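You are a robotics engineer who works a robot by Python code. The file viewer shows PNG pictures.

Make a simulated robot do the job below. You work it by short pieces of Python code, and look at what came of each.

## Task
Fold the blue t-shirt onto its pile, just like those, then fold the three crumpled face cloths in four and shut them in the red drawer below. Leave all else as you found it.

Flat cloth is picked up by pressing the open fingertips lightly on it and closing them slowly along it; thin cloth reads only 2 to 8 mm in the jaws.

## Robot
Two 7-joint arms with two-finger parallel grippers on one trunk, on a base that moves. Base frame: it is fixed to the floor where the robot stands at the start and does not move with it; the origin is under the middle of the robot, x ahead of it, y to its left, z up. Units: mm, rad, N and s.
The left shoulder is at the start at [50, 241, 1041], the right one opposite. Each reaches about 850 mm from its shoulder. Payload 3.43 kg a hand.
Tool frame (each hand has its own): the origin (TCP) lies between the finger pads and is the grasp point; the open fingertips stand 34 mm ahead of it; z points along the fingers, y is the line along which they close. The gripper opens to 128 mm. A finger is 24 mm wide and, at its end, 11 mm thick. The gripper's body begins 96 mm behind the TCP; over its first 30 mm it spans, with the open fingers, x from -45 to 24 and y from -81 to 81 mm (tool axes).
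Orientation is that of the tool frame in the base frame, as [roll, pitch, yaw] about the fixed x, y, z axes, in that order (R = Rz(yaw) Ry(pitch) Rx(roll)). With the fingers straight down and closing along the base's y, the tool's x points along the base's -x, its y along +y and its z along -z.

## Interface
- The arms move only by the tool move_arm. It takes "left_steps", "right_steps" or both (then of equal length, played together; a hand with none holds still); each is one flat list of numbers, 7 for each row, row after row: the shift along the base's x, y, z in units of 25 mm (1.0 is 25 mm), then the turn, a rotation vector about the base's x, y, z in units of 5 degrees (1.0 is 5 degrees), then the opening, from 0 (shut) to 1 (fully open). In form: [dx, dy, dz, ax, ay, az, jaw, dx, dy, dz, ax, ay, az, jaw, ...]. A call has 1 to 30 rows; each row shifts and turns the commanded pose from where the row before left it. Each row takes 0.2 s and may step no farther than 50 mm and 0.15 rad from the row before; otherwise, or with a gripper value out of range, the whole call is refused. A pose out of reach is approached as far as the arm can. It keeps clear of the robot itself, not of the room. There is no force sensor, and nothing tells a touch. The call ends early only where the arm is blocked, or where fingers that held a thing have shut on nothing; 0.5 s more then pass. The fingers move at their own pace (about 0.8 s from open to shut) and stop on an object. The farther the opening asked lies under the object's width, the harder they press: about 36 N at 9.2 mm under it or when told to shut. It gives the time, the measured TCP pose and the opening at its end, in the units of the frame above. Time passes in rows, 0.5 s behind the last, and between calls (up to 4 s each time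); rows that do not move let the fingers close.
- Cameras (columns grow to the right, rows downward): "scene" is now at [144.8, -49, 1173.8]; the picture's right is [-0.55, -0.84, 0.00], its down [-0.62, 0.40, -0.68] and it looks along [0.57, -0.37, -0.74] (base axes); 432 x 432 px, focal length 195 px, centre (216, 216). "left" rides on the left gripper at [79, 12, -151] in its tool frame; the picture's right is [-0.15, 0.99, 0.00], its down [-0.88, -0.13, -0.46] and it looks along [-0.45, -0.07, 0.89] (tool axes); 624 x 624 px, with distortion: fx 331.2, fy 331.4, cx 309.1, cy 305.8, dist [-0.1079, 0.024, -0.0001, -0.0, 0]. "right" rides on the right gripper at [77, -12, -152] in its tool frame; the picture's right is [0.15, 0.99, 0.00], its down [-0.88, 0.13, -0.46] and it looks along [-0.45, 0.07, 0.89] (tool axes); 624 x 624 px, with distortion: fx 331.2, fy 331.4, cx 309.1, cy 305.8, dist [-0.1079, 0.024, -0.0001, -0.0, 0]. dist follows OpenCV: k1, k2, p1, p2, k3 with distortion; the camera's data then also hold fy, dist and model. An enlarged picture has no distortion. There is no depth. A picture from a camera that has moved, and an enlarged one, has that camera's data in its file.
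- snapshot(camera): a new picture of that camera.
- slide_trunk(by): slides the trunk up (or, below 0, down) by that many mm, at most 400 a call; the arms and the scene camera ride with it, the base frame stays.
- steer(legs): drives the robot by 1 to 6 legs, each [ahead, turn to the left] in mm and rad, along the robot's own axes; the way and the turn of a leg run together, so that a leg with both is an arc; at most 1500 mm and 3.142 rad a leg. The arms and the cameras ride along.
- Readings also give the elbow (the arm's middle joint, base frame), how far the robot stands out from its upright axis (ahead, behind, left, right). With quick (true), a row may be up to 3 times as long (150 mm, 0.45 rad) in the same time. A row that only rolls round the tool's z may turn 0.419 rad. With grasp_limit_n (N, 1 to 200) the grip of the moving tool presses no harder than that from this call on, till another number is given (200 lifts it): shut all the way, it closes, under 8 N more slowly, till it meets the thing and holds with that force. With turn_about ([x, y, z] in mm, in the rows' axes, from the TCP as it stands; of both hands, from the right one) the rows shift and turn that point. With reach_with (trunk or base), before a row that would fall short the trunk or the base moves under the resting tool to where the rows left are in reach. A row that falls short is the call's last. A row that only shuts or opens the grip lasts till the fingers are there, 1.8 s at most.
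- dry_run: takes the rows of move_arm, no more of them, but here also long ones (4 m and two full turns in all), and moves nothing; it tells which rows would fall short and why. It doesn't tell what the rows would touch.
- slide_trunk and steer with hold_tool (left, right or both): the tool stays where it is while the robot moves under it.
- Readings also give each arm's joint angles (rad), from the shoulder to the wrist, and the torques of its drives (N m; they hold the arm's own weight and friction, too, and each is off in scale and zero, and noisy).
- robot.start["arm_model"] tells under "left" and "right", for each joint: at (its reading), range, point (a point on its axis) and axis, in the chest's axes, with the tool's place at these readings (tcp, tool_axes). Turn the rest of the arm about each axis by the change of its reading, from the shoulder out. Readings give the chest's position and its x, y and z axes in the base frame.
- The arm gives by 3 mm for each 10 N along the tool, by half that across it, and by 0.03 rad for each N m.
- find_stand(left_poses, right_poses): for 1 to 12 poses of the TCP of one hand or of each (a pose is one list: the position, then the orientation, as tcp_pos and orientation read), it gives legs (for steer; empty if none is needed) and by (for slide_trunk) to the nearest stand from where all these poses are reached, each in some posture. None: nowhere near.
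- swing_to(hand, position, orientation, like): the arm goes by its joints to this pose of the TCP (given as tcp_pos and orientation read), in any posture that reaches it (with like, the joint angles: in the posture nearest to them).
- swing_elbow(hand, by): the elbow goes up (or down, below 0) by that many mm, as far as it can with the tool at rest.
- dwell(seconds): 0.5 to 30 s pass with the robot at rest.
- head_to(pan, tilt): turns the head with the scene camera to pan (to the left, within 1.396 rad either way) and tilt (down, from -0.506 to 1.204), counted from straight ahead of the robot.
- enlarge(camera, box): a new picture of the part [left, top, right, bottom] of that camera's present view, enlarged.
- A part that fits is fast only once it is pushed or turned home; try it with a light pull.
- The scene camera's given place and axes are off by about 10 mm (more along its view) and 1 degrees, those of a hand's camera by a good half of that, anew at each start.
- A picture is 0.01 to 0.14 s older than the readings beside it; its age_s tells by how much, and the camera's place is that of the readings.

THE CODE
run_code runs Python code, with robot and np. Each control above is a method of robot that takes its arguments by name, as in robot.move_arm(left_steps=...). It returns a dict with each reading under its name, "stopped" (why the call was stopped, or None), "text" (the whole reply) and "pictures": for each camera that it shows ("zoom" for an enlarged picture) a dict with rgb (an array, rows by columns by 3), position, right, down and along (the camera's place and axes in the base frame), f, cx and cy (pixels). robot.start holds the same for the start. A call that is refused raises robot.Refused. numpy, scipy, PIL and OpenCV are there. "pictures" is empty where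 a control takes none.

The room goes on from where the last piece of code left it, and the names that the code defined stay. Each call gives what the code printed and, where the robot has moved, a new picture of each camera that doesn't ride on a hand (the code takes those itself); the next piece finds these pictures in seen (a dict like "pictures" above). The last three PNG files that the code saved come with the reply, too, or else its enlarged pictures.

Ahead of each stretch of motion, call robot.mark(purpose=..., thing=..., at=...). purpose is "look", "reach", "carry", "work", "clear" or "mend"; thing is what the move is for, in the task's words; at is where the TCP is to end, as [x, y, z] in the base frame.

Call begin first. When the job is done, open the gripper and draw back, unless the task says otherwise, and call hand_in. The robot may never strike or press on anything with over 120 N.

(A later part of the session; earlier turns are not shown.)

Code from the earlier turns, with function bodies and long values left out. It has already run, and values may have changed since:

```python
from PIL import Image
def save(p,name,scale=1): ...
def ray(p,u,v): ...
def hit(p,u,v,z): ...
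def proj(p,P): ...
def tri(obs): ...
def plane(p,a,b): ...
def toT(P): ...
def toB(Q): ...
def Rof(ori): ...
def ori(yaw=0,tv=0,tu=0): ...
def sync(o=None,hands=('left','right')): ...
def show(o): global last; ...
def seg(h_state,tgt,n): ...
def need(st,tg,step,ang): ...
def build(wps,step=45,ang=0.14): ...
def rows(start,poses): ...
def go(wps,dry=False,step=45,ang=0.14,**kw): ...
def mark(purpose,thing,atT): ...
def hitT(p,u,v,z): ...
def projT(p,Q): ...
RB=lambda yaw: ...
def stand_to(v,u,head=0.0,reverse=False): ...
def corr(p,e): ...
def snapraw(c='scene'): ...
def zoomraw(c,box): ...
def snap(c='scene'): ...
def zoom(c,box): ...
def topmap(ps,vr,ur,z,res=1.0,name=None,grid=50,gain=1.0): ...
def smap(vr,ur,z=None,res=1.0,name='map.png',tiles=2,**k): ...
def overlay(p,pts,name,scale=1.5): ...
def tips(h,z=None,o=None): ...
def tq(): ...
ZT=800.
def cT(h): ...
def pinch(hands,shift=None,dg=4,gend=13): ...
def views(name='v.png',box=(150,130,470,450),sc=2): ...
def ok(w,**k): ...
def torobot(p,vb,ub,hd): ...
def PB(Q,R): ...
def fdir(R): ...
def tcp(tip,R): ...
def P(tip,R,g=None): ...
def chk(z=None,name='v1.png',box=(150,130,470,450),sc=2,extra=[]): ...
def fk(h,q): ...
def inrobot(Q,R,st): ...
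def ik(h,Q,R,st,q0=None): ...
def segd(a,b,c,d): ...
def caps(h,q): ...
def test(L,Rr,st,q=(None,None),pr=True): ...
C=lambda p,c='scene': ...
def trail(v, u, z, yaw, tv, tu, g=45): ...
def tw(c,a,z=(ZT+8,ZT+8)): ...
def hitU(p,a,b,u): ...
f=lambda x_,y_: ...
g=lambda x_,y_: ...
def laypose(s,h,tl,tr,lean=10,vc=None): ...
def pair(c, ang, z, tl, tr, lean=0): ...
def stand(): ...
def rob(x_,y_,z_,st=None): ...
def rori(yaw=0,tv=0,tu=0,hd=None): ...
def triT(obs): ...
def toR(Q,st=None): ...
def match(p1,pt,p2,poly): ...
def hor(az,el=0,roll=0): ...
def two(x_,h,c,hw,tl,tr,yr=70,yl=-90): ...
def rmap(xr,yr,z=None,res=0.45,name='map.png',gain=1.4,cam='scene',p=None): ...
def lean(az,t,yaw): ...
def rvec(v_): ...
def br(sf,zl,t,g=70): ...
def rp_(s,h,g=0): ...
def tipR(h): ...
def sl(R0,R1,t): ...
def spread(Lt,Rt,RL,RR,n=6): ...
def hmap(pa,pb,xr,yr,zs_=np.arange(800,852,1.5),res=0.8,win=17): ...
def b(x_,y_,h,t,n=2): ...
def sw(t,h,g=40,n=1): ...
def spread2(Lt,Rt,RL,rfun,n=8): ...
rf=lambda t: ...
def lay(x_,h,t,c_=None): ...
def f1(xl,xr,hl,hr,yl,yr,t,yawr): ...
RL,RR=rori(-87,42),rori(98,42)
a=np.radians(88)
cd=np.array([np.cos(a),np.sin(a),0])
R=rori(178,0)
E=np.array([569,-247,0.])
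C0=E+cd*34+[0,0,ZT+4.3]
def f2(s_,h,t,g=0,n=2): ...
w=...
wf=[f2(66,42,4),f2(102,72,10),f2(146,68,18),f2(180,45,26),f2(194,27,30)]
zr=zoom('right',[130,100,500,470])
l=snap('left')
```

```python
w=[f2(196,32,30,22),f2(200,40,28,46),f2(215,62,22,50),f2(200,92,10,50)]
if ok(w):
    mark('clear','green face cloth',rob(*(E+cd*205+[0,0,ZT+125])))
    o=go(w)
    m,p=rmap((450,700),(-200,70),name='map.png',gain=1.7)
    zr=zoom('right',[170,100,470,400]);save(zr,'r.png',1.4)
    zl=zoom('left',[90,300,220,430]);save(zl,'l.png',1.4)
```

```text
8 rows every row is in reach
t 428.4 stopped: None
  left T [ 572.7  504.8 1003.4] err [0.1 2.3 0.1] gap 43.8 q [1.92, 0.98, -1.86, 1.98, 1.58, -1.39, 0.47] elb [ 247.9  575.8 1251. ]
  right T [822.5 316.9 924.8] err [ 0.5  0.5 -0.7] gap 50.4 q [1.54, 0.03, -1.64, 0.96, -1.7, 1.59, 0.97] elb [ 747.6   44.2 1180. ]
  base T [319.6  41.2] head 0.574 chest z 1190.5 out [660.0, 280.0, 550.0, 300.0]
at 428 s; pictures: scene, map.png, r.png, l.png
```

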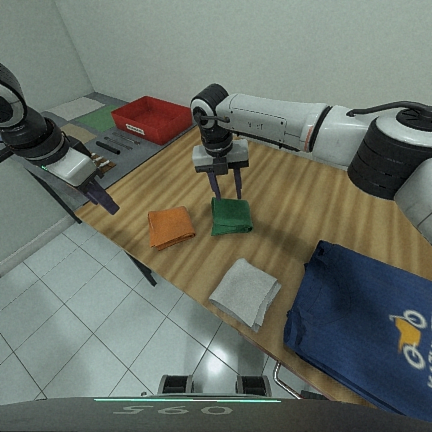

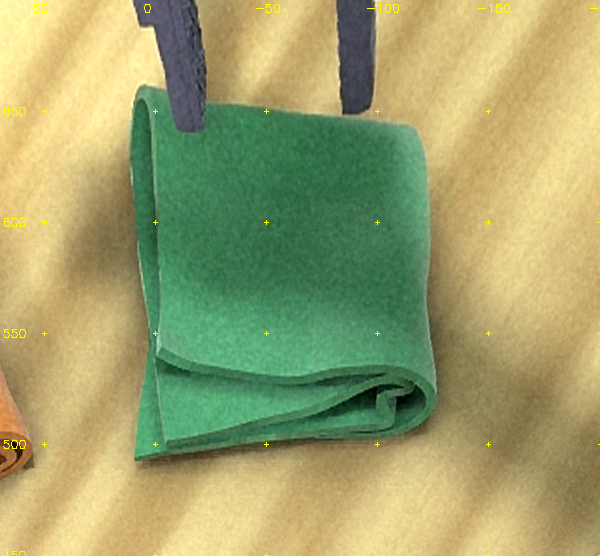

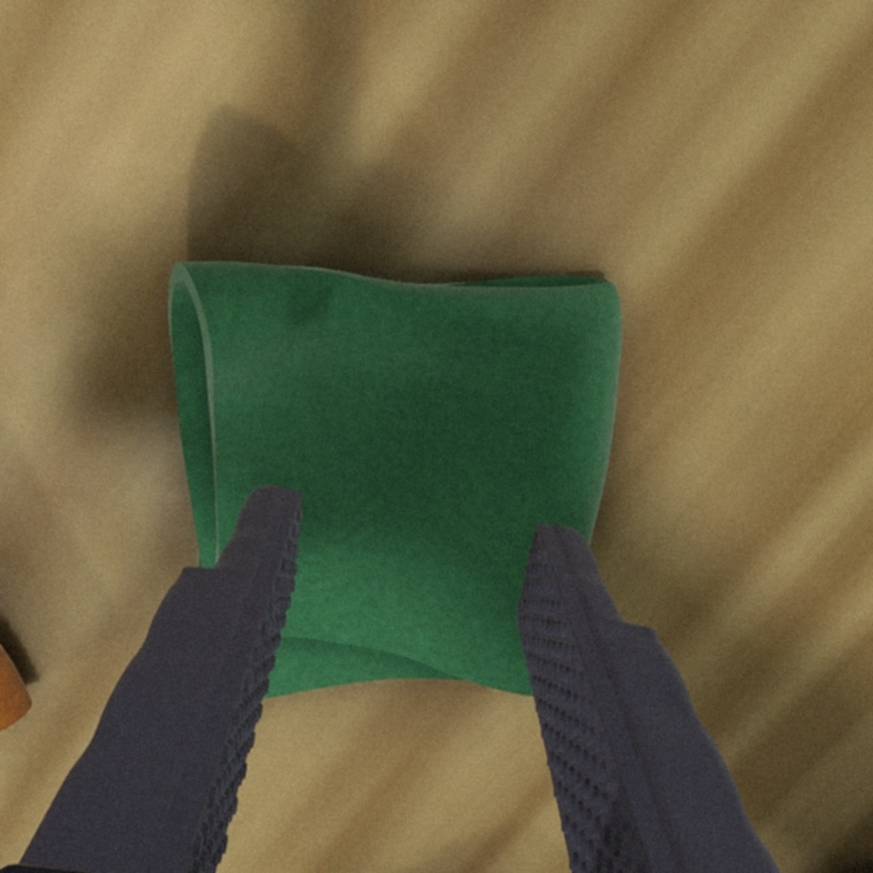

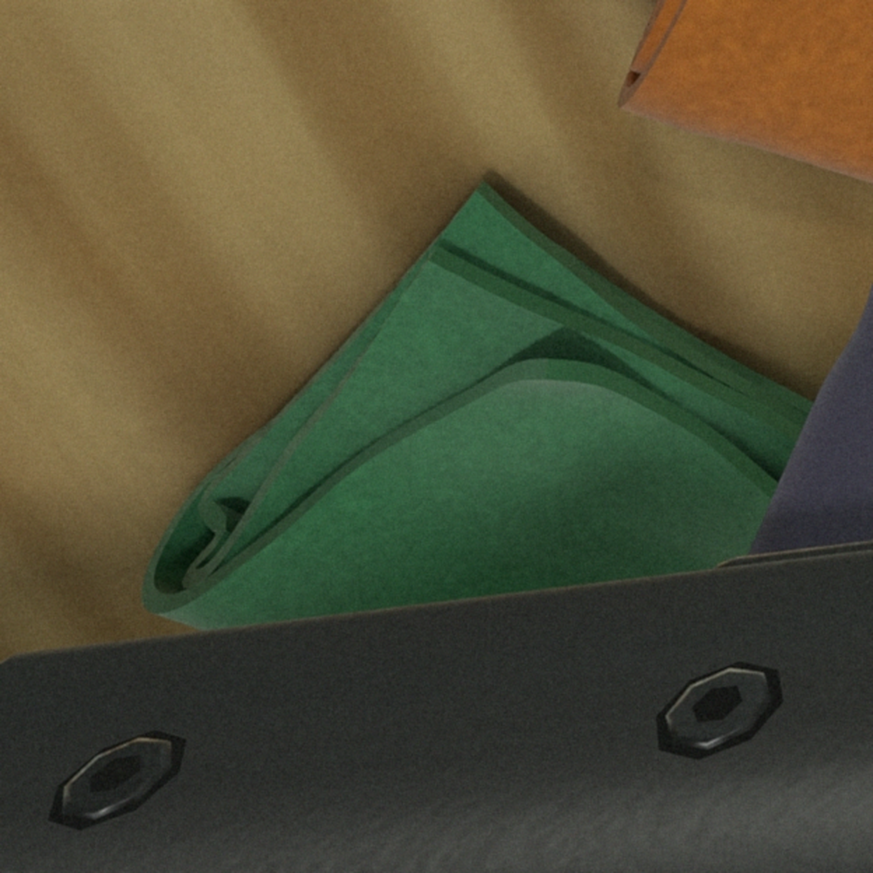

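```python
w=[dict(right=P(rob(440,-50,950),lean(33,22,123),36),left=P(rob(440,300,960),rori(10,0),50))]
if ok(w):
    mark('reach','red drawer',rob(430,-56,981))
    o=go(w)
    mark('reach','red drawer',[435,-110,981])
    o=robot.steer(legs=[[-25,-1.15],[-225,0]]);sync(o);show(o);print(stand());print(o['text'][:300])
    s=snap('scene');save(s,'s.png',2)
    r=snap('right');save(r,'r.png');l=snap('left');save(l,'l.png')
```

```text
8 rows every row is in reach
t 431.1 stopped: None
  left T [526.  533.2 994.2] err [-0.3  1.2  0.2] gap 49.8 q [1.92, 1.04, -1.89, 1.86, 1.73, -1.51, 0.96] elb [ 228.7  577.2 1245. ]
  right T [712.  226.3 980.6] err [ 0.9 -0.2 -0.9] gap 36.4 q [1.53, 0.61, -1.5, 2.12, -1.88, 1.4, 2.51] elb [ 802.9 -126.  1182. ]
  base T [319.6  41.2] head 0.574 chest z 1191.3 out [490.0, 280.0, 570.0, 460.0]
t 435.9 stopped: None
  left T [642.  176.2 994.5] err [0. 0. 0.] gap 49.8 q [1.92, 1.04, -1.89, 1.86, 1.73, -1.51, 0.96] elb [ 559.9  465.3 1245. ]
  right T [ 438.4 -119.5  980.9] err [0. 0. 0.] gap 36.4 q [1.53, 0.61, -1.5, 2.12, -1.88, 1.4, 2.52] elb [ 155.4 -347.9 1182. ]
  base T [112.8 161.8] head -0.573 chest z 1191.3 out [490.0, 280.0, 570.0, 460.0]
(np.float64(112.82981314578015), np.float64(161.8284377527273), np.float64(-32.83048166099617), 1191.3)
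t: 435.9
left_tcp_pos: [658.6, -97.6, 994.5]
left_orientation: [-3.142, 0.002, 2.33]
left_finger_gap: 49.8
left_joint angles: [1.923, 1.042, -1.888, 1.862, 1.733, -1.511, 0.962]
left_joint torques: [11.01, -2.25, 5.87, -1.4, 0.04, -0.07, -0.05]
left_elbow: [700.0, 200.0, 1245.0]
right_tcp_pos: [353.
at 436 s; pictures: scene, s.png, r.png, l.png
```

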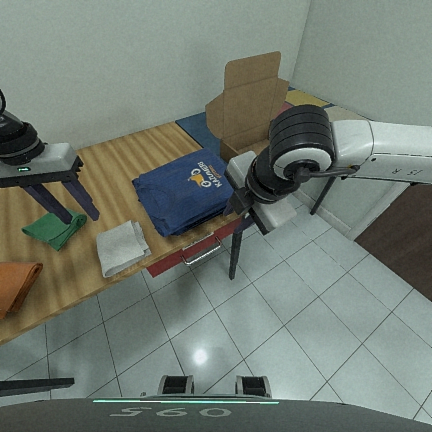

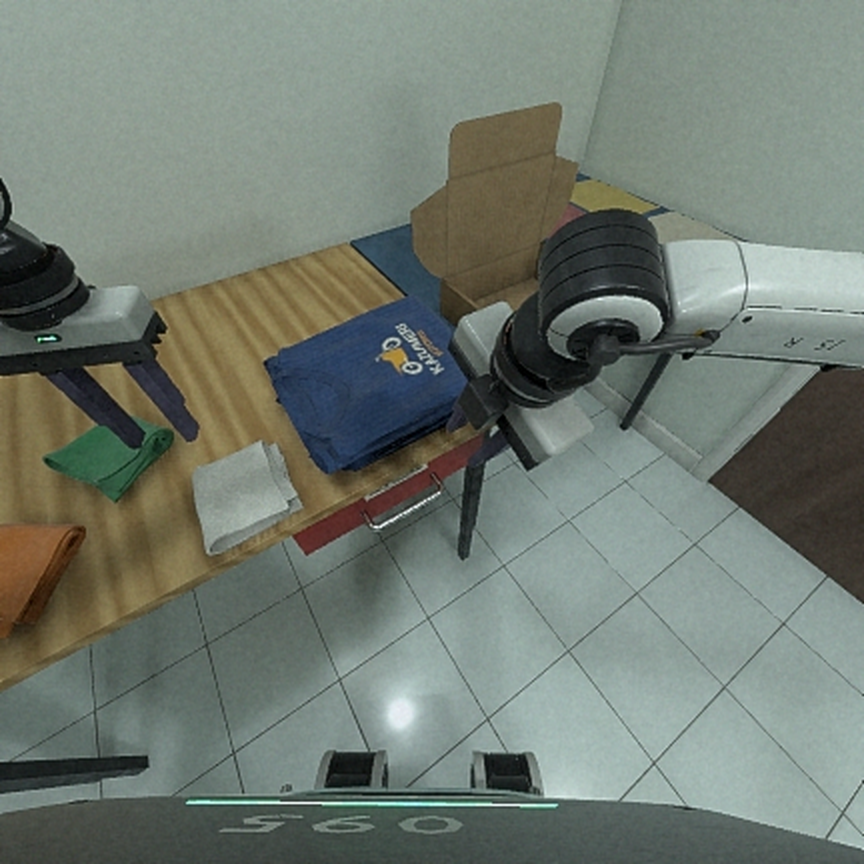

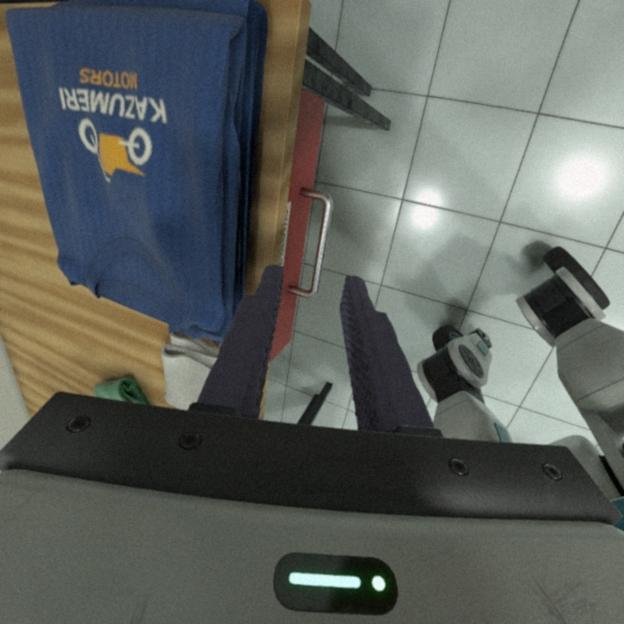

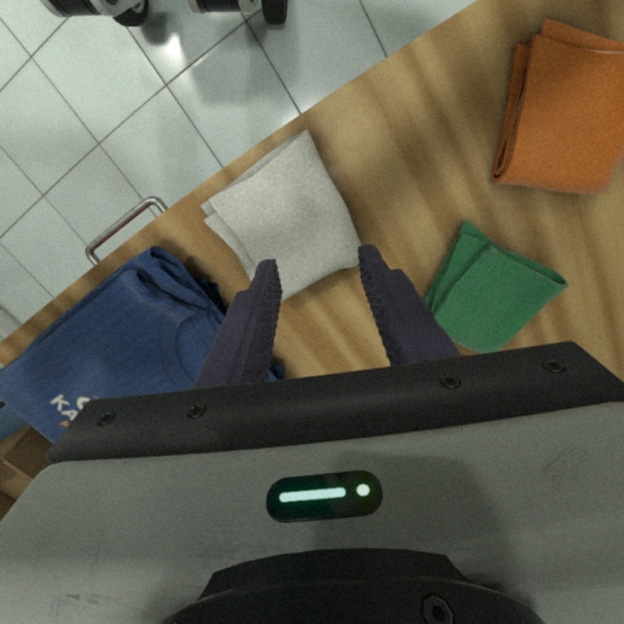

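```python
zs=zoom('scene',[140,195,250,305]);save(zs,'s.png',2)
zr=zoom('right',[220,150,390,320]);save(zr,'r.png',1.4)
zl=zoom('left',[70,170,190,290]);save(zl,'l.png',1.4)
```

```text
at 436 s; pictures: s.png, r.png, l.png
```

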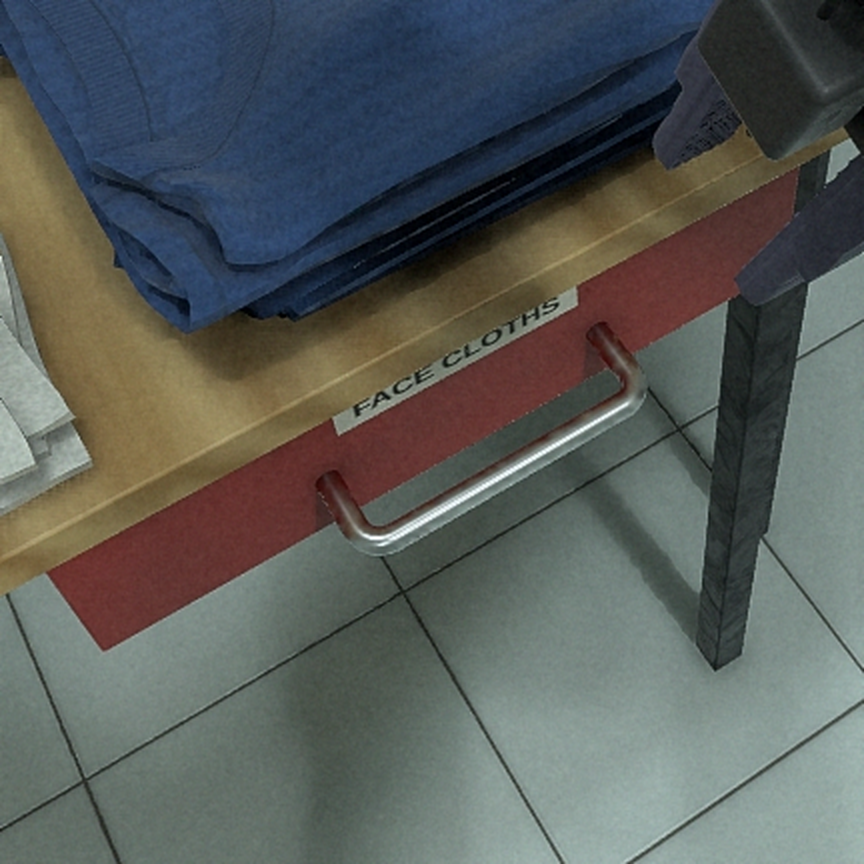

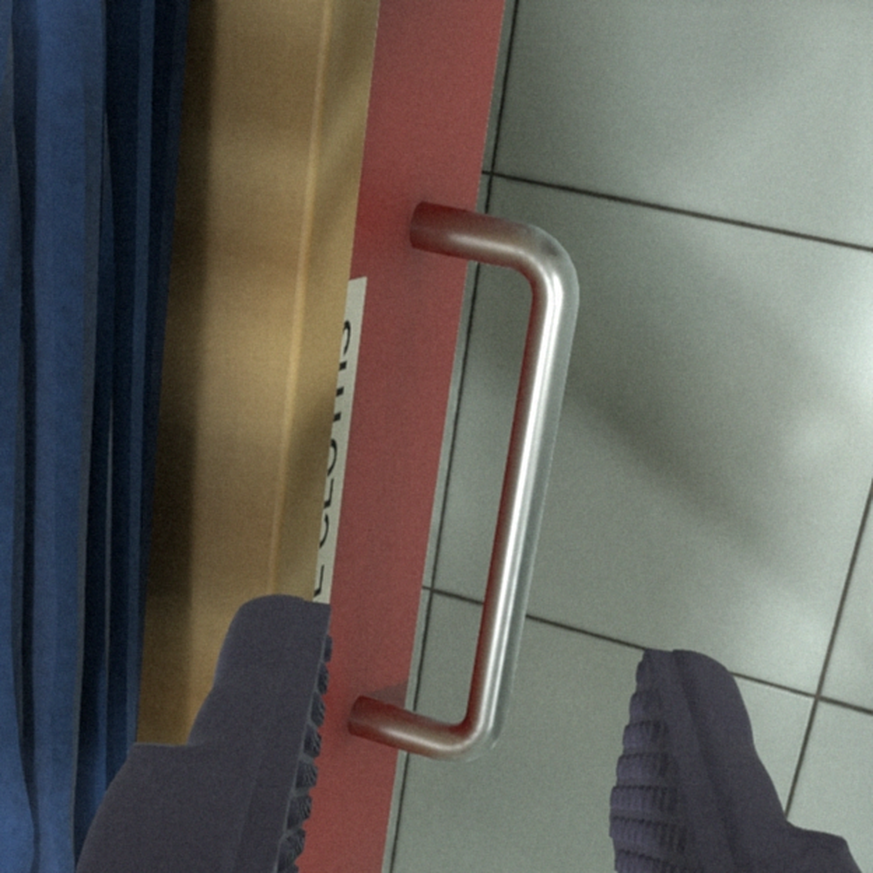

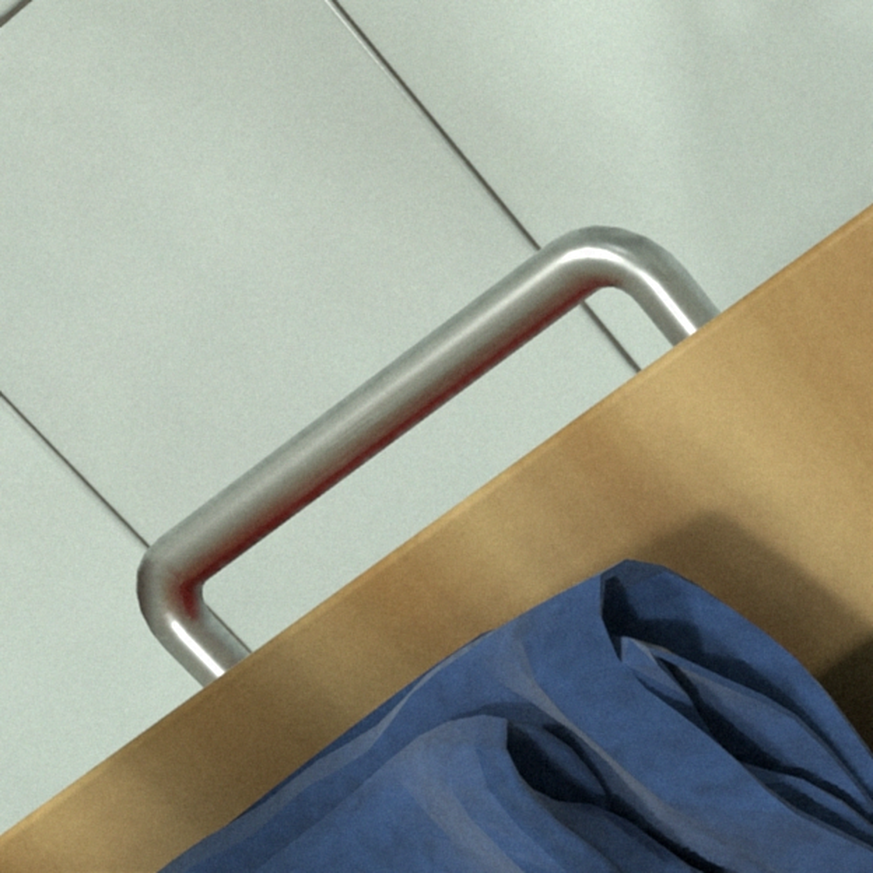

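```python
for nm,obs in dict(cornerL=[(zs,372/2,548/2),(zr,484/1.4,748/1.4),(zl,606/1.4,235/1.4)],cornerR=[(zs,645/2,397/2),(zr,562/1.4,254/1.4),(zl,143/1.4,592/1.4)],
    footL=[(zs,328/2,481/2),(zr,358/1.4,714/1.4)],footR=[(zs,598/2,333/2),(zr,421/1.4,224/1.4)],labelR=[(zs,577/2,304/2),(zr,366/1.4,278/1.4)]).items():
    print(nm,*triT(obs))
for px in [(0,838),(873,205)]: print('edge L',hitT(zl,px[0]/1.4,px[1]/1.4,800))
for px in [(273,590),(328,0)]: print('edge R',hitT(zr,px[0]/1.4,px[1]/1.4,800))
for px in [(0,565),(830,135)]: print('edge S',hitT(zs,px[0]/2,px[1]/2,800))
print('front corner',[hitT(zs,105/2,650/2,z) for z in (665,675,685)])
```

```text
cornerL [524.7  -0.4 714.2] [0.7, 0.9, 0.4]
cornerR [ 526.1 -138.8  712. ] [2.1, 1.1, 1.4]
footL [564.4   1.6 713.1] [0.2, 0.2]
footR [ 565.5 -138.3  711.8] [1.1, 1.1]
labelR [ 564.9 -127.8  745. ] [0.4, 0.4]
edge L [ 554.3 -130.1  800. ]
edge L [553.3  80.4 800. ]
edge R [554.3 -64.4 800. ]
edge R [ 556.5 -188.9  800. ]
edge S [552.3 124.7 800. ]
edge S [ 547.6 -250.1  800. ]
front corner [array([569.9, 115.5, 665. ]), array([564.9, 114.6, 675. ]), array([559.8, 113.8, 685. ])]
at 436 s; pictures: none, as the robot has not moved
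```

```python
def hb(v,t,g,back=0,n=1,u=-70):
    R=ori(90,t);return dict(right=P(np.array([v,u,713.])+fdir(R)*(17-back),R,g),n=n)
w=[hb(525,25,28,110),hb(525,25,28,45,2)]
w2=[hb(525,25,28,0,3),hb(525,25,0,0,2)]
w3=[hb(525-d,25-17*d/210,0) for d in (8,25,55,90,125,160,190,210)]
if ok(w+w2+w3):
    mark('reach','red drawer',[518,-70,728])
    o=go(w)
    zr=zoom('right',[200,130,440,370])
    im=overlay(zr,[[525.3,u,713] for u in (-10,-70,-130)],None,1.4);Image.fromarray(im).save('r.png')
```

```text
19 rows every row is in reach
t 438.1 stopped: None
  left T [641.6 176.5 994.3] err [-0.4  0.2 -0.2] gap 49.8 q [1.92, 1.04, -1.89, 1.86, 1.73, -1.51, 0.96] elb [ 559.   464.9 1245. ]
  right T [498.9 -69.8 769.4] err [0.1 0.2 0.2] gap 28.4 q [1.15, 0.33, -1.76, 1.7, -2.4, 1.07, 2.61] elb [ 204.7 -283.5 1067. ]
  base T [112.4 162.2] head -0.573 chest z 1191.6 out [490.0, 280.0, 570.0, 380.0]
at 438 s; pictures: scene, r.png
```

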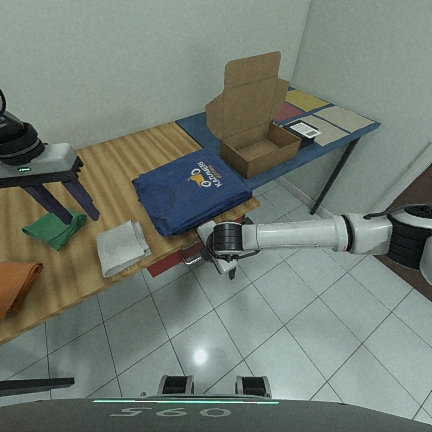

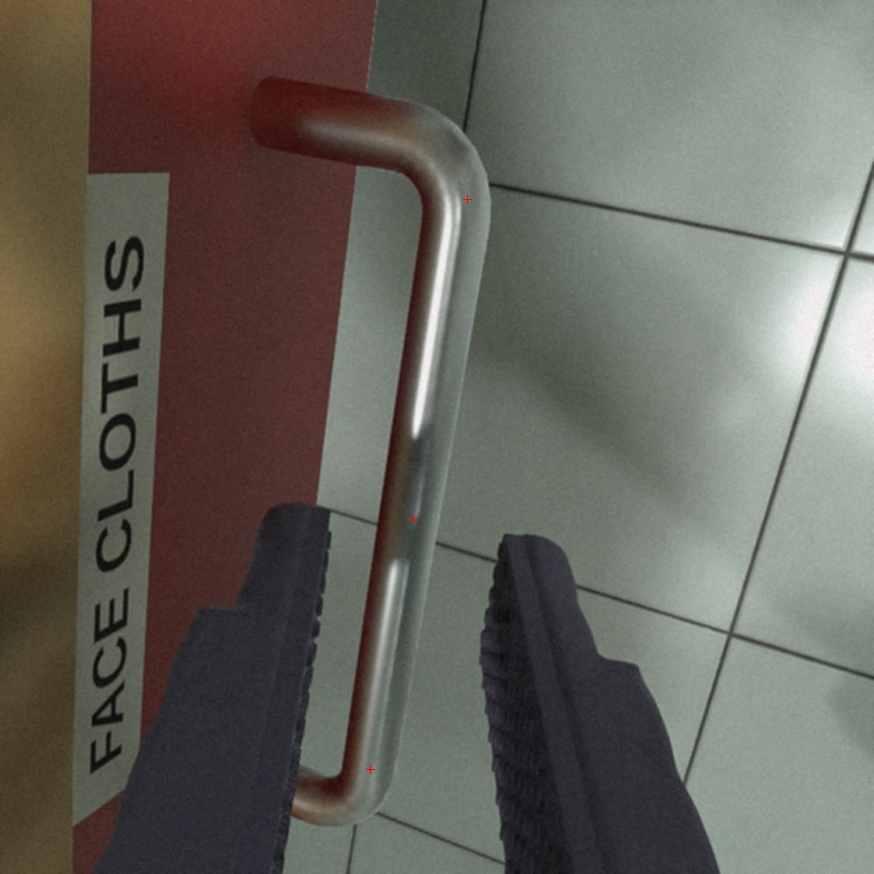

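```python
V0=526.3
mark('reach','red drawer',[519,-70,728])
o=go([hb(V0,25,28,0,3),hb(V0,25,0,0,2)])
mark('work','red drawer',[318,-70,728])
o=go([hb(V0-d,25-17*d/210,0) for d in (3,7,12)])
print(o['right_joint torques'])
```

```text
t 440.0 stopped: None
  left T [641.7 176.4 994.3] err [-0.4  0.2 -0.2] gap 49.8 q [1.92, 1.04, -1.89, 1.86, 1.73, -1.51, 0.96] elb [ 559.   464.9 1245. ]
  right T [518.9 -70.3 728.4] err [-0.2 -0.3 -0. ] gap 11.8 q [1.09, 0.26, -1.77, 1.52, -2.42, 0.98, 2.55] elb [ 212.9 -262.4 1046. ]
  base T [112.4 162.2] head -0.573 chest z 1191.5 out [500.0, 280.0, 570.0, 360.0]
t 440.9 stopped: None
  left T [642.4 176.4 993.9] err [ 0.4  0.2 -0.6] gap 49.8 q [1.92, 1.04, -1.89, 1.86, 1.74, -1.51, 0.96] elb [ 559.   464.9 1245. ]
  right T [512.9 -70.3 728.5] err [ 5.5 -0.3 -0. ] gap 11.8 q [1.1, 0.26, -1.79, 1.54, -2.42, 0.98, 2.57] elb [ 212.3 -266.  1049. ]
  base T [112.4 162.1] head -0.573 chest z 1191.0 out [500.0, 280.0, 570.0, 370.0]
[10.11, -0.98, 4.51, 4.61, 1.23, 0.93, 0.27]
at 441 s; pictures: scene
```

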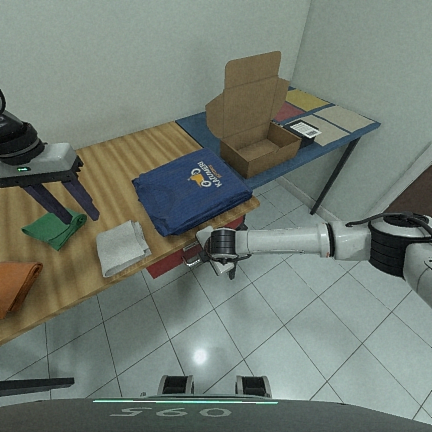

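```python
o=go([hb(V0-d,25-17*d/210,0) for d in (17,23)])
e=toT(o['right_tcp_pos'])[0]-cT('right')[0];print(e,o['right_joint torques'])
if e<9:
    o=go([hb(V0-d,25-17*d/210,0) for d in (34,52,76,102,126,145)])
    print(o['right_joint torques'])
s=snap('scene');save(s,'s.png',2);r=snap('right');save(r,'r.png');l=snap('left');save(l,'l.png')
```

```text
t 441.7 stopped: None
  left T [642.3 176.3 993.9] err [ 0.3  0.1 -0.6] gap 49.8 q [1.92, 1.04, -1.89, 1.86, 1.74, -1.51, 0.96] elb [ 559.   464.9 1245. ]
  right T [501.1 -70.2 728.5] err [ 4.4 -0.2 -0.1] gap 11.8 q [1.1, 0.29, -1.8, 1.59, -2.44, 1.0, 2.59] elb [ 207.1 -271.6 1048. ]
  base T [112.4 162.2] head -0.573 chest z 1191.0 out [490.0, 280.0, 570.0, 370.0]
4.432645865990651 [9.9, -1.12, 4.47, 4.1, 1.43, 0.85, 0.22]
t 443.3 stopped: None
  left T [642.  176.4 994. ] err [-0.1  0.2 -0.5] gap 49.8 q [1.92, 1.04, -1.89, 1.86, 1.73, -1.51, 0.96] elb [ 559.   464.9 1245. ]
  right T [382.9 -70.8 730.3] err [ 5.5 -0.8  0.8] gap 11.8 q [1.09, 0.46, -1.86, 1.92, -2.41, 1.18, 2.68] elb [ 164.2 -305.7 1054. ]
  base T [112.4 162.2] head -0.573 chest z 1191.7 out [490.0, 280.0, 570.0, 430.0]
[7.13, -0.59, 2.68, 4.27, 2.1, 0.88, 0.25]
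at 443 s; pictures: scene, s.png, r.png, l.png
```

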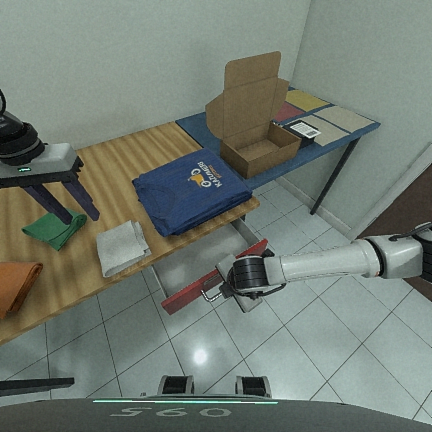

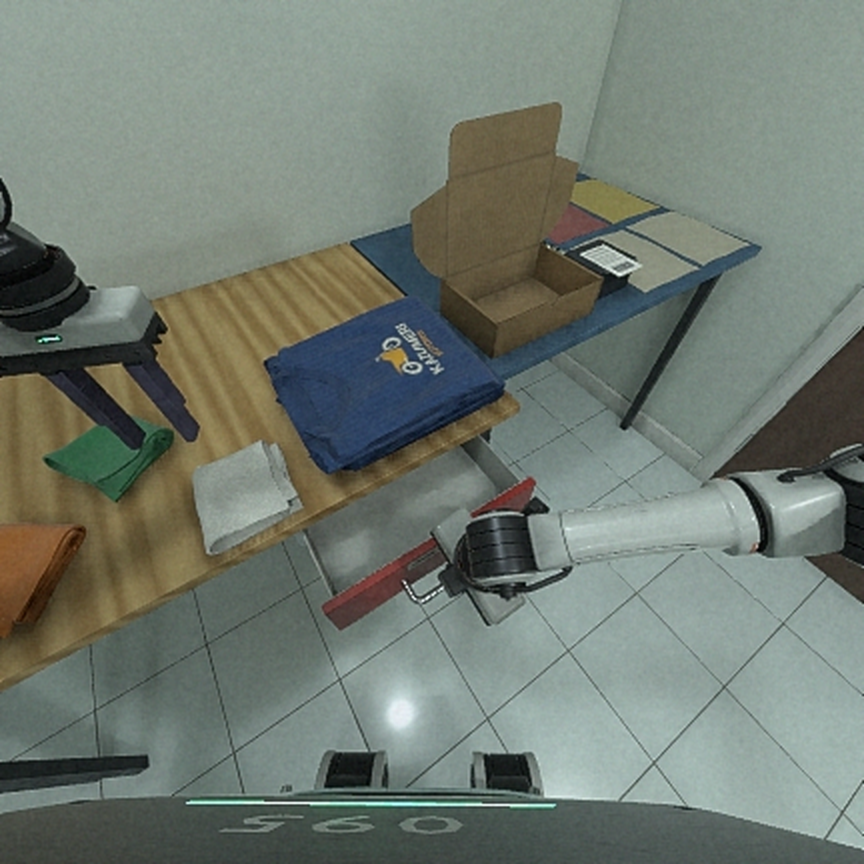

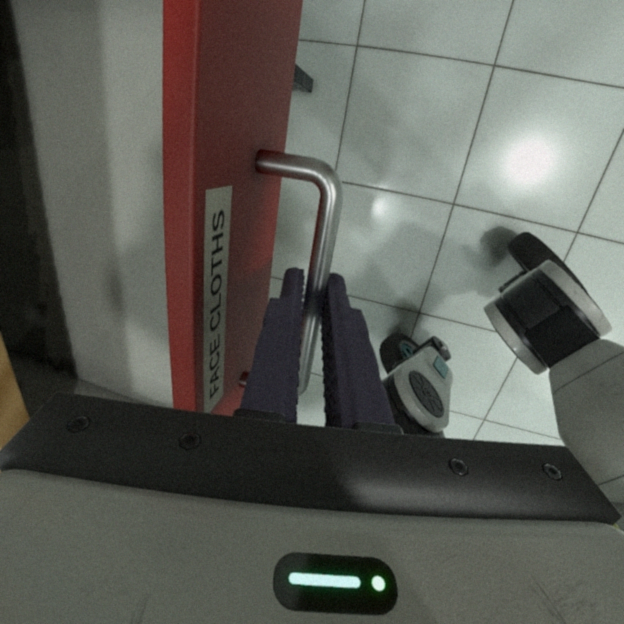

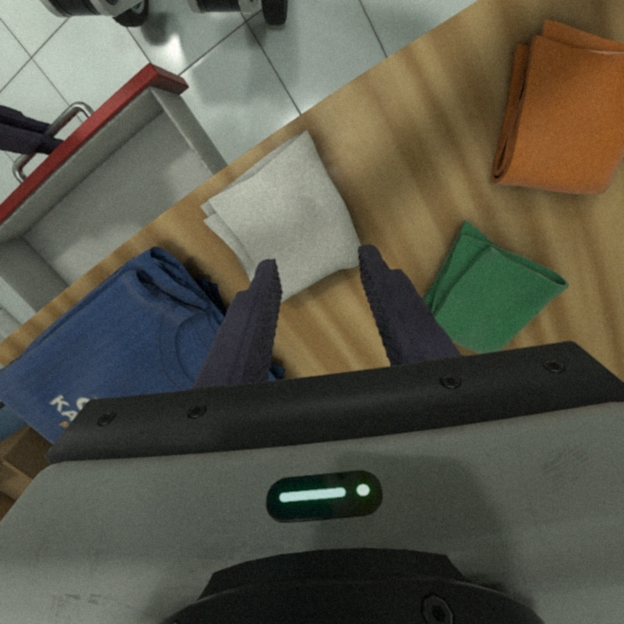

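```python
zs=zoom('scene',[140,195,280,335]);save(zs,'s.png',2)
zl=zoom('left',[0,50,260,310]);save(zl,'l.png',1.4)
im=np.clip(255*(r['rgb'][:440,:260]/255.)**.45,0,255).astype(np.uint8);Image.fromarray(im).resize((520,880)).save('r.png')
```

```text
at 443 s; pictures: s.png, l.png, r.png
```

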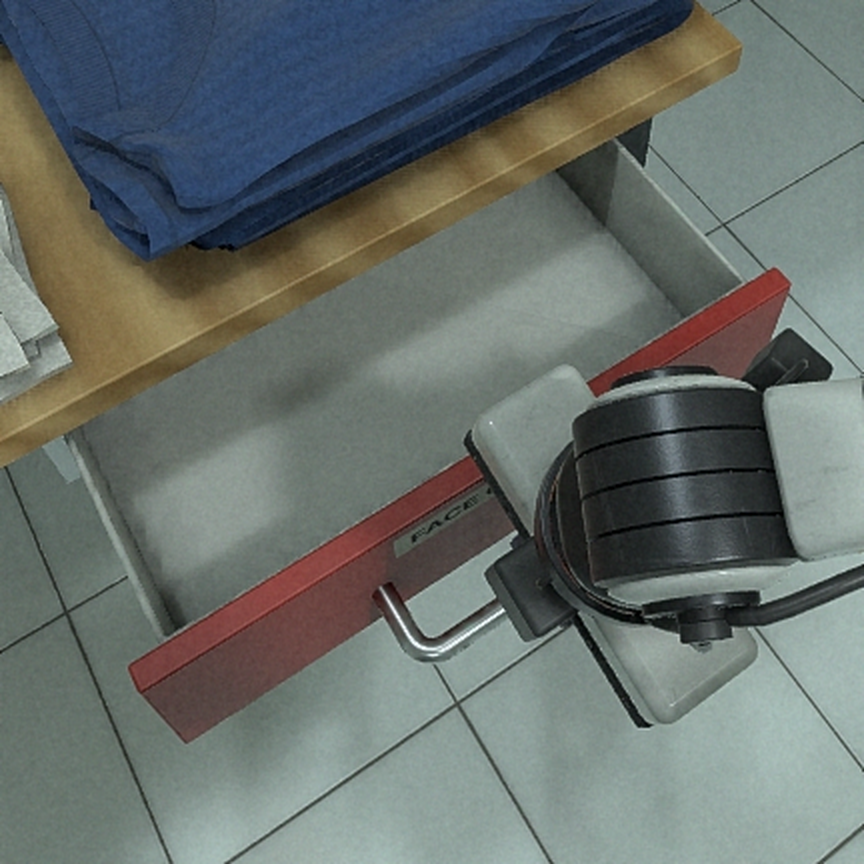

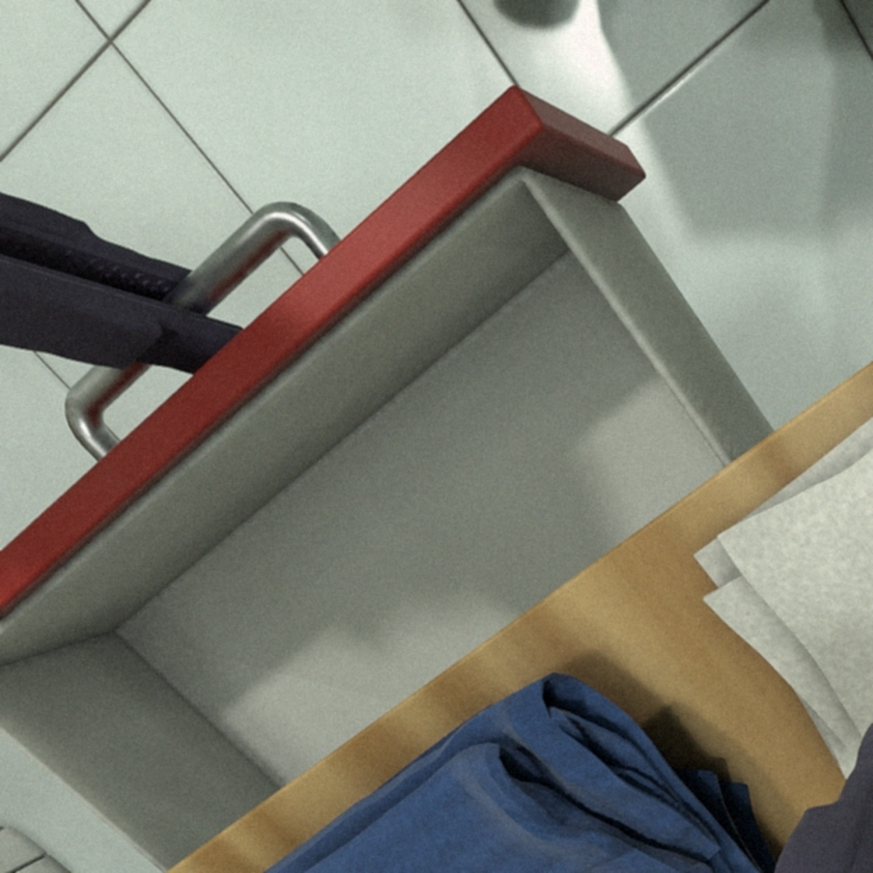

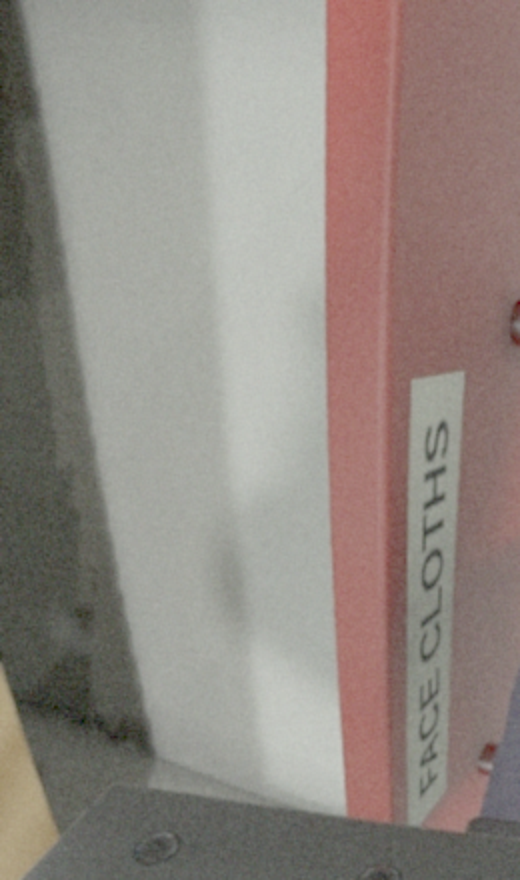

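```python
print('front top-left outer',*triT([(zs,141/2,693/2),(zl,514/1.4,86/1.4)]))
print('front top-left inner',*triT([(zs,130/2,667/2),(zl,541/1.4,123/1.4)]))
print('right floor edge',*match(zl,(200/1.4,712/1.4),zs,np.array([(556,170),(683,317)])/2))
print('right floor front corner',*match(zl,(115/1.4,630/1.4),zs,np.array([(556,170),(810,464)])/2))
print('left wall top',*match(zl,(640/1.4,345/1.4),zs,np.array([(69,433),(164,636)])/2))
print('right wall top',*match(zl,(100/1.4,815/1.4),zs,np.array([(615,140),(743,283)])/2))
print('left floor edge', [hitT(zs,145/2,560/2,z) for z in (685,690)])
print('front floor',[hitT(zl,565/1.4,256/1.4,z) for z in (685,690)])
for px in [(40,120),(100,470),(150,750)]: print('dark edge',hitT(r,px[0]/2,px[1]/2,688))
for px in [(0,700),(100,735)]: print('left floor edge far',hitT(r,px[0]/2,px[1]/2,688))
print('far view',hitT(r,0,200,688))
```

```text
front top-left outer [427.8 114.8 770.6] [0.6, 0.6]
front top-left inner [439.6 115.1 771.2] [0.1, 0.1]
right floor edge [ 496.6 -234.3  682.1] [0.0, 0.0]
right floor front corner [ 446.5 -235.5  680. ] [0.0, 0.0]
left wall top [503.6  98.2 767.5] [0.1, 0.1]
right wall top [ 518.  -237.   763.9] [0.0, 0.0]
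left floor edge [array([516.5,  96.1, 685. ]), array([514.3,  95.8, 690. ])]
front floor [array([447.5,  69.3, 685. ]), array([448.8,  70.9, 690. ])]
dark edge [ 621.6 -178.4  688. ]
dark edge [618.  -55.5 688. ]
dark edge [621.1  91.5 688. ]
left floor edge far [734.6 100.  688. ]
left floor edge far [656.6  95.3 688. ]
far view [671.8 -75.6 688. ]
at 443 s; pictures: none, as the robot has not moved
```

```python
tt=lambda d:25-17*min(d,210)/210
o=go([hb(V0-d,tt(d),0) for d in (156,170,184,196)])
e=toT(o['right_tcp_pos'])[0]-cT('right')[0];print(e)
if e<8 and not o['stopped']:
    o=go([hb(V0-d,tt(d),0) for d in (204,211,218,224)])
    e=toT(o['right_tcp_pos'])[0]-cT('right')[0];print(e)
zl=zoom('left',[180,110,400,330]);save(zl,'l.png',1.4)
zs=zoom('scene',[85,205,165,285]);save(zs,'s.png',2)
m=topmap(zl,(540,740),(50,260),ZT+14,0.3,'map.png',gain=1.1)
```

```text
t 444.5 stopped: None
  left T [642.1 176.3 994.1] err [ 0.1  0.  -0.4] gap 49.8 q [1.92, 1.04, -1.89, 1.86, 1.73, -1.51, 0.96] elb [ 559.   464.9 1245. ]
  right T [333.5 -71.1 730.9] err [ 5.9 -1.1  1.1] gap 11.8 q [1.08, 0.53, -1.89, 2.04, -2.4, 1.23, 2.72] elb [ 147.1 -316.6 1055. ]
  base T [112.4 162.1] head -0.573 chest z 1191.5 out [490.0, 280.0, 570.0, 450.0]
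5.864506135599413
t 445.8 stopped: None
  left T [642.1 176.5 993.9] err [ 0.1  0.3 -0.6] gap 49.8 q [1.92, 1.04, -1.89, 1.86, 1.73, -1.51, 0.96] elb [ 559.   464.9 1245. ]
  right T [306.7 -71.2 731. ] err [ 6.8 -1.2  1.2] gap 11.8 q [1.06, 0.58, -1.91, 2.1, -2.43, 1.25, 2.74] elb [ 132.1 -322.1 1053. ]
  base T [112.4 162.1] head -0.573 chest z 1191.5 out [490.0, 280.0, 570.0, 460.0]
6.797514337774658
at 446 s; pictures: scene, l.png, s.png, map.png
```

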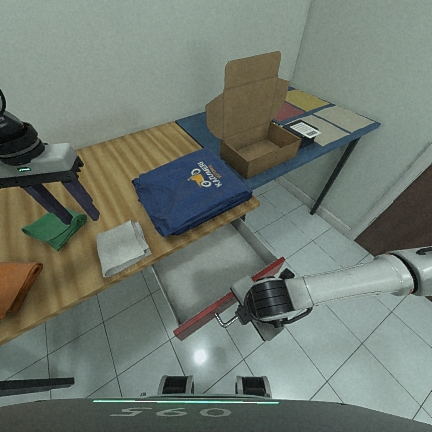

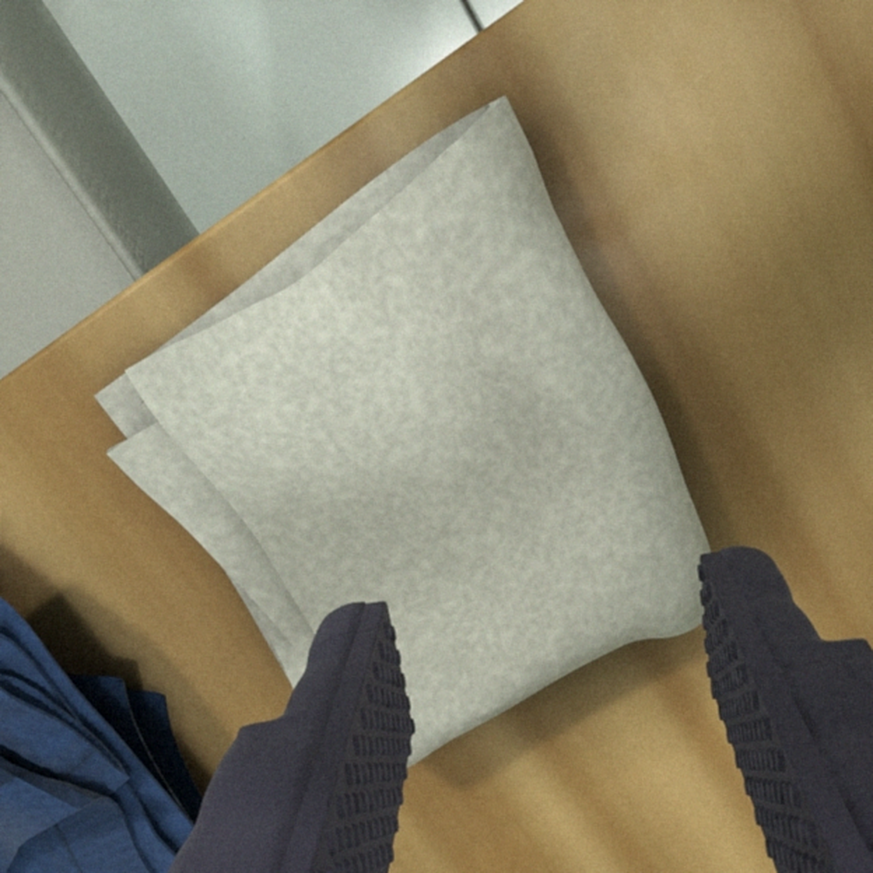

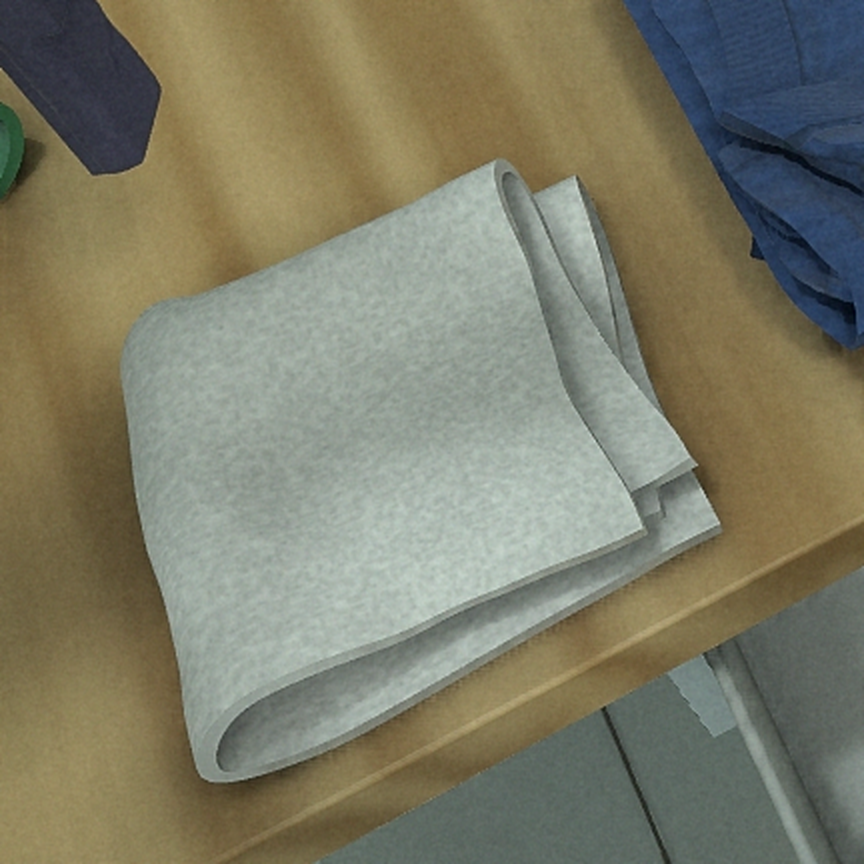

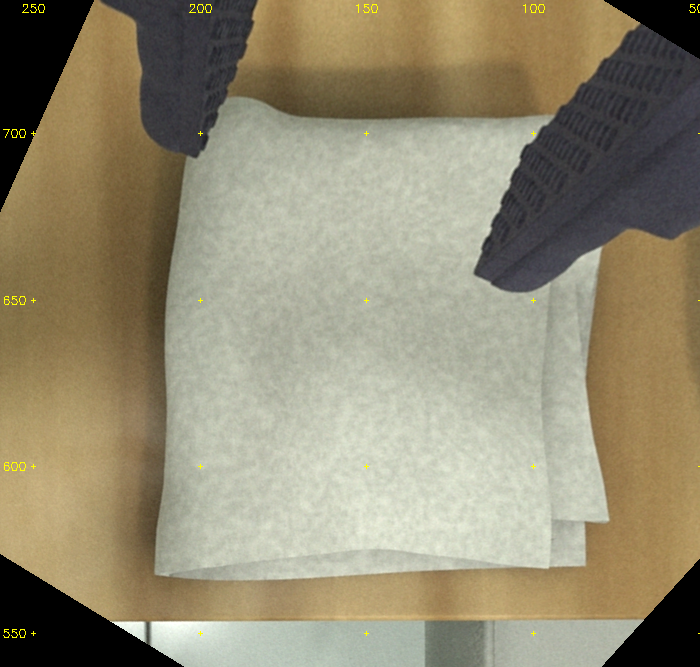

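```python
def spine_pose(S,az,psi,h=15.0,g=52,d=42,t=12,up=0,tv=0):
    "S: point on spine's outer face (v,u); az: outward normal (table deg); psi: table yaw"
    a=np.radians(az);n=np.array([np.cos(a),np.sin(a),0]);tt_=np.radians(t)
    R=ori(psi,-t*n[0]+tv*-n[1],-t*n[1]+tv*n[0]);cc=n*np.cos(tt_)-np.array([0,0,np.sin(tt_)])
    tip=np.array([S[0],S[1],ZT+h+up])-n*d+cc*g/2
    return P(tip,R,g),cc
Vb=V0-218
pw,ccw=spine_pose((637,210.5),90,0)
w=[dict(right=hb(Vb,8,28)['right'],n=2),dict(right=hb(Vb,8,28,70)['right'],left=P([637,192,925],ori(-14,0,-4),52),n=2),
   dict(right=P([295,-170,850],ori(90,8),28),left=spine_pose((637,210.5),90,0,up=75)[0]),
   dict(right=P([290,-330,880],ori(90,8),28),left=spine_pose((637,210.5),90,0,up=24)[0]),dict(left=pw,n=3)]
if ok(w):
    mark('reach','white face cloth',pw[0])
    o=go(w)
    zl=zoom('left',[150,100,470,420]);save(zl,'l.png',1.4)
    zs=zoom('scene',[75,200,165,290]);save(zs,'s.png',2)
```

```text
14 rows every row is in reach
t 449.1 stopped: None
  left T [636.6 201.3 842.7] err [-0.4  0.3 -0.2] gap 52.8 q [1.63, 1.22, -2.04, 1.92, 1.51, -0.98, 1.26] elb [ 539.3  509.7 1190. ]
  right T [ 284.8 -330.1  914.4] err [-0.5 -0.1  0.7] gap 27.7 q [1.48, 1.27, -1.61, 2.04, -1.69, 1.33, 1.78] elb [ -43.6 -372.2 1180. ]
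  base T [112.4 162.2] head -0.573 chest z 1191.4 out [470.0, 280.0, 590.0, 590.0]
at 450 s; pictures: scene, l.png, s.png
```

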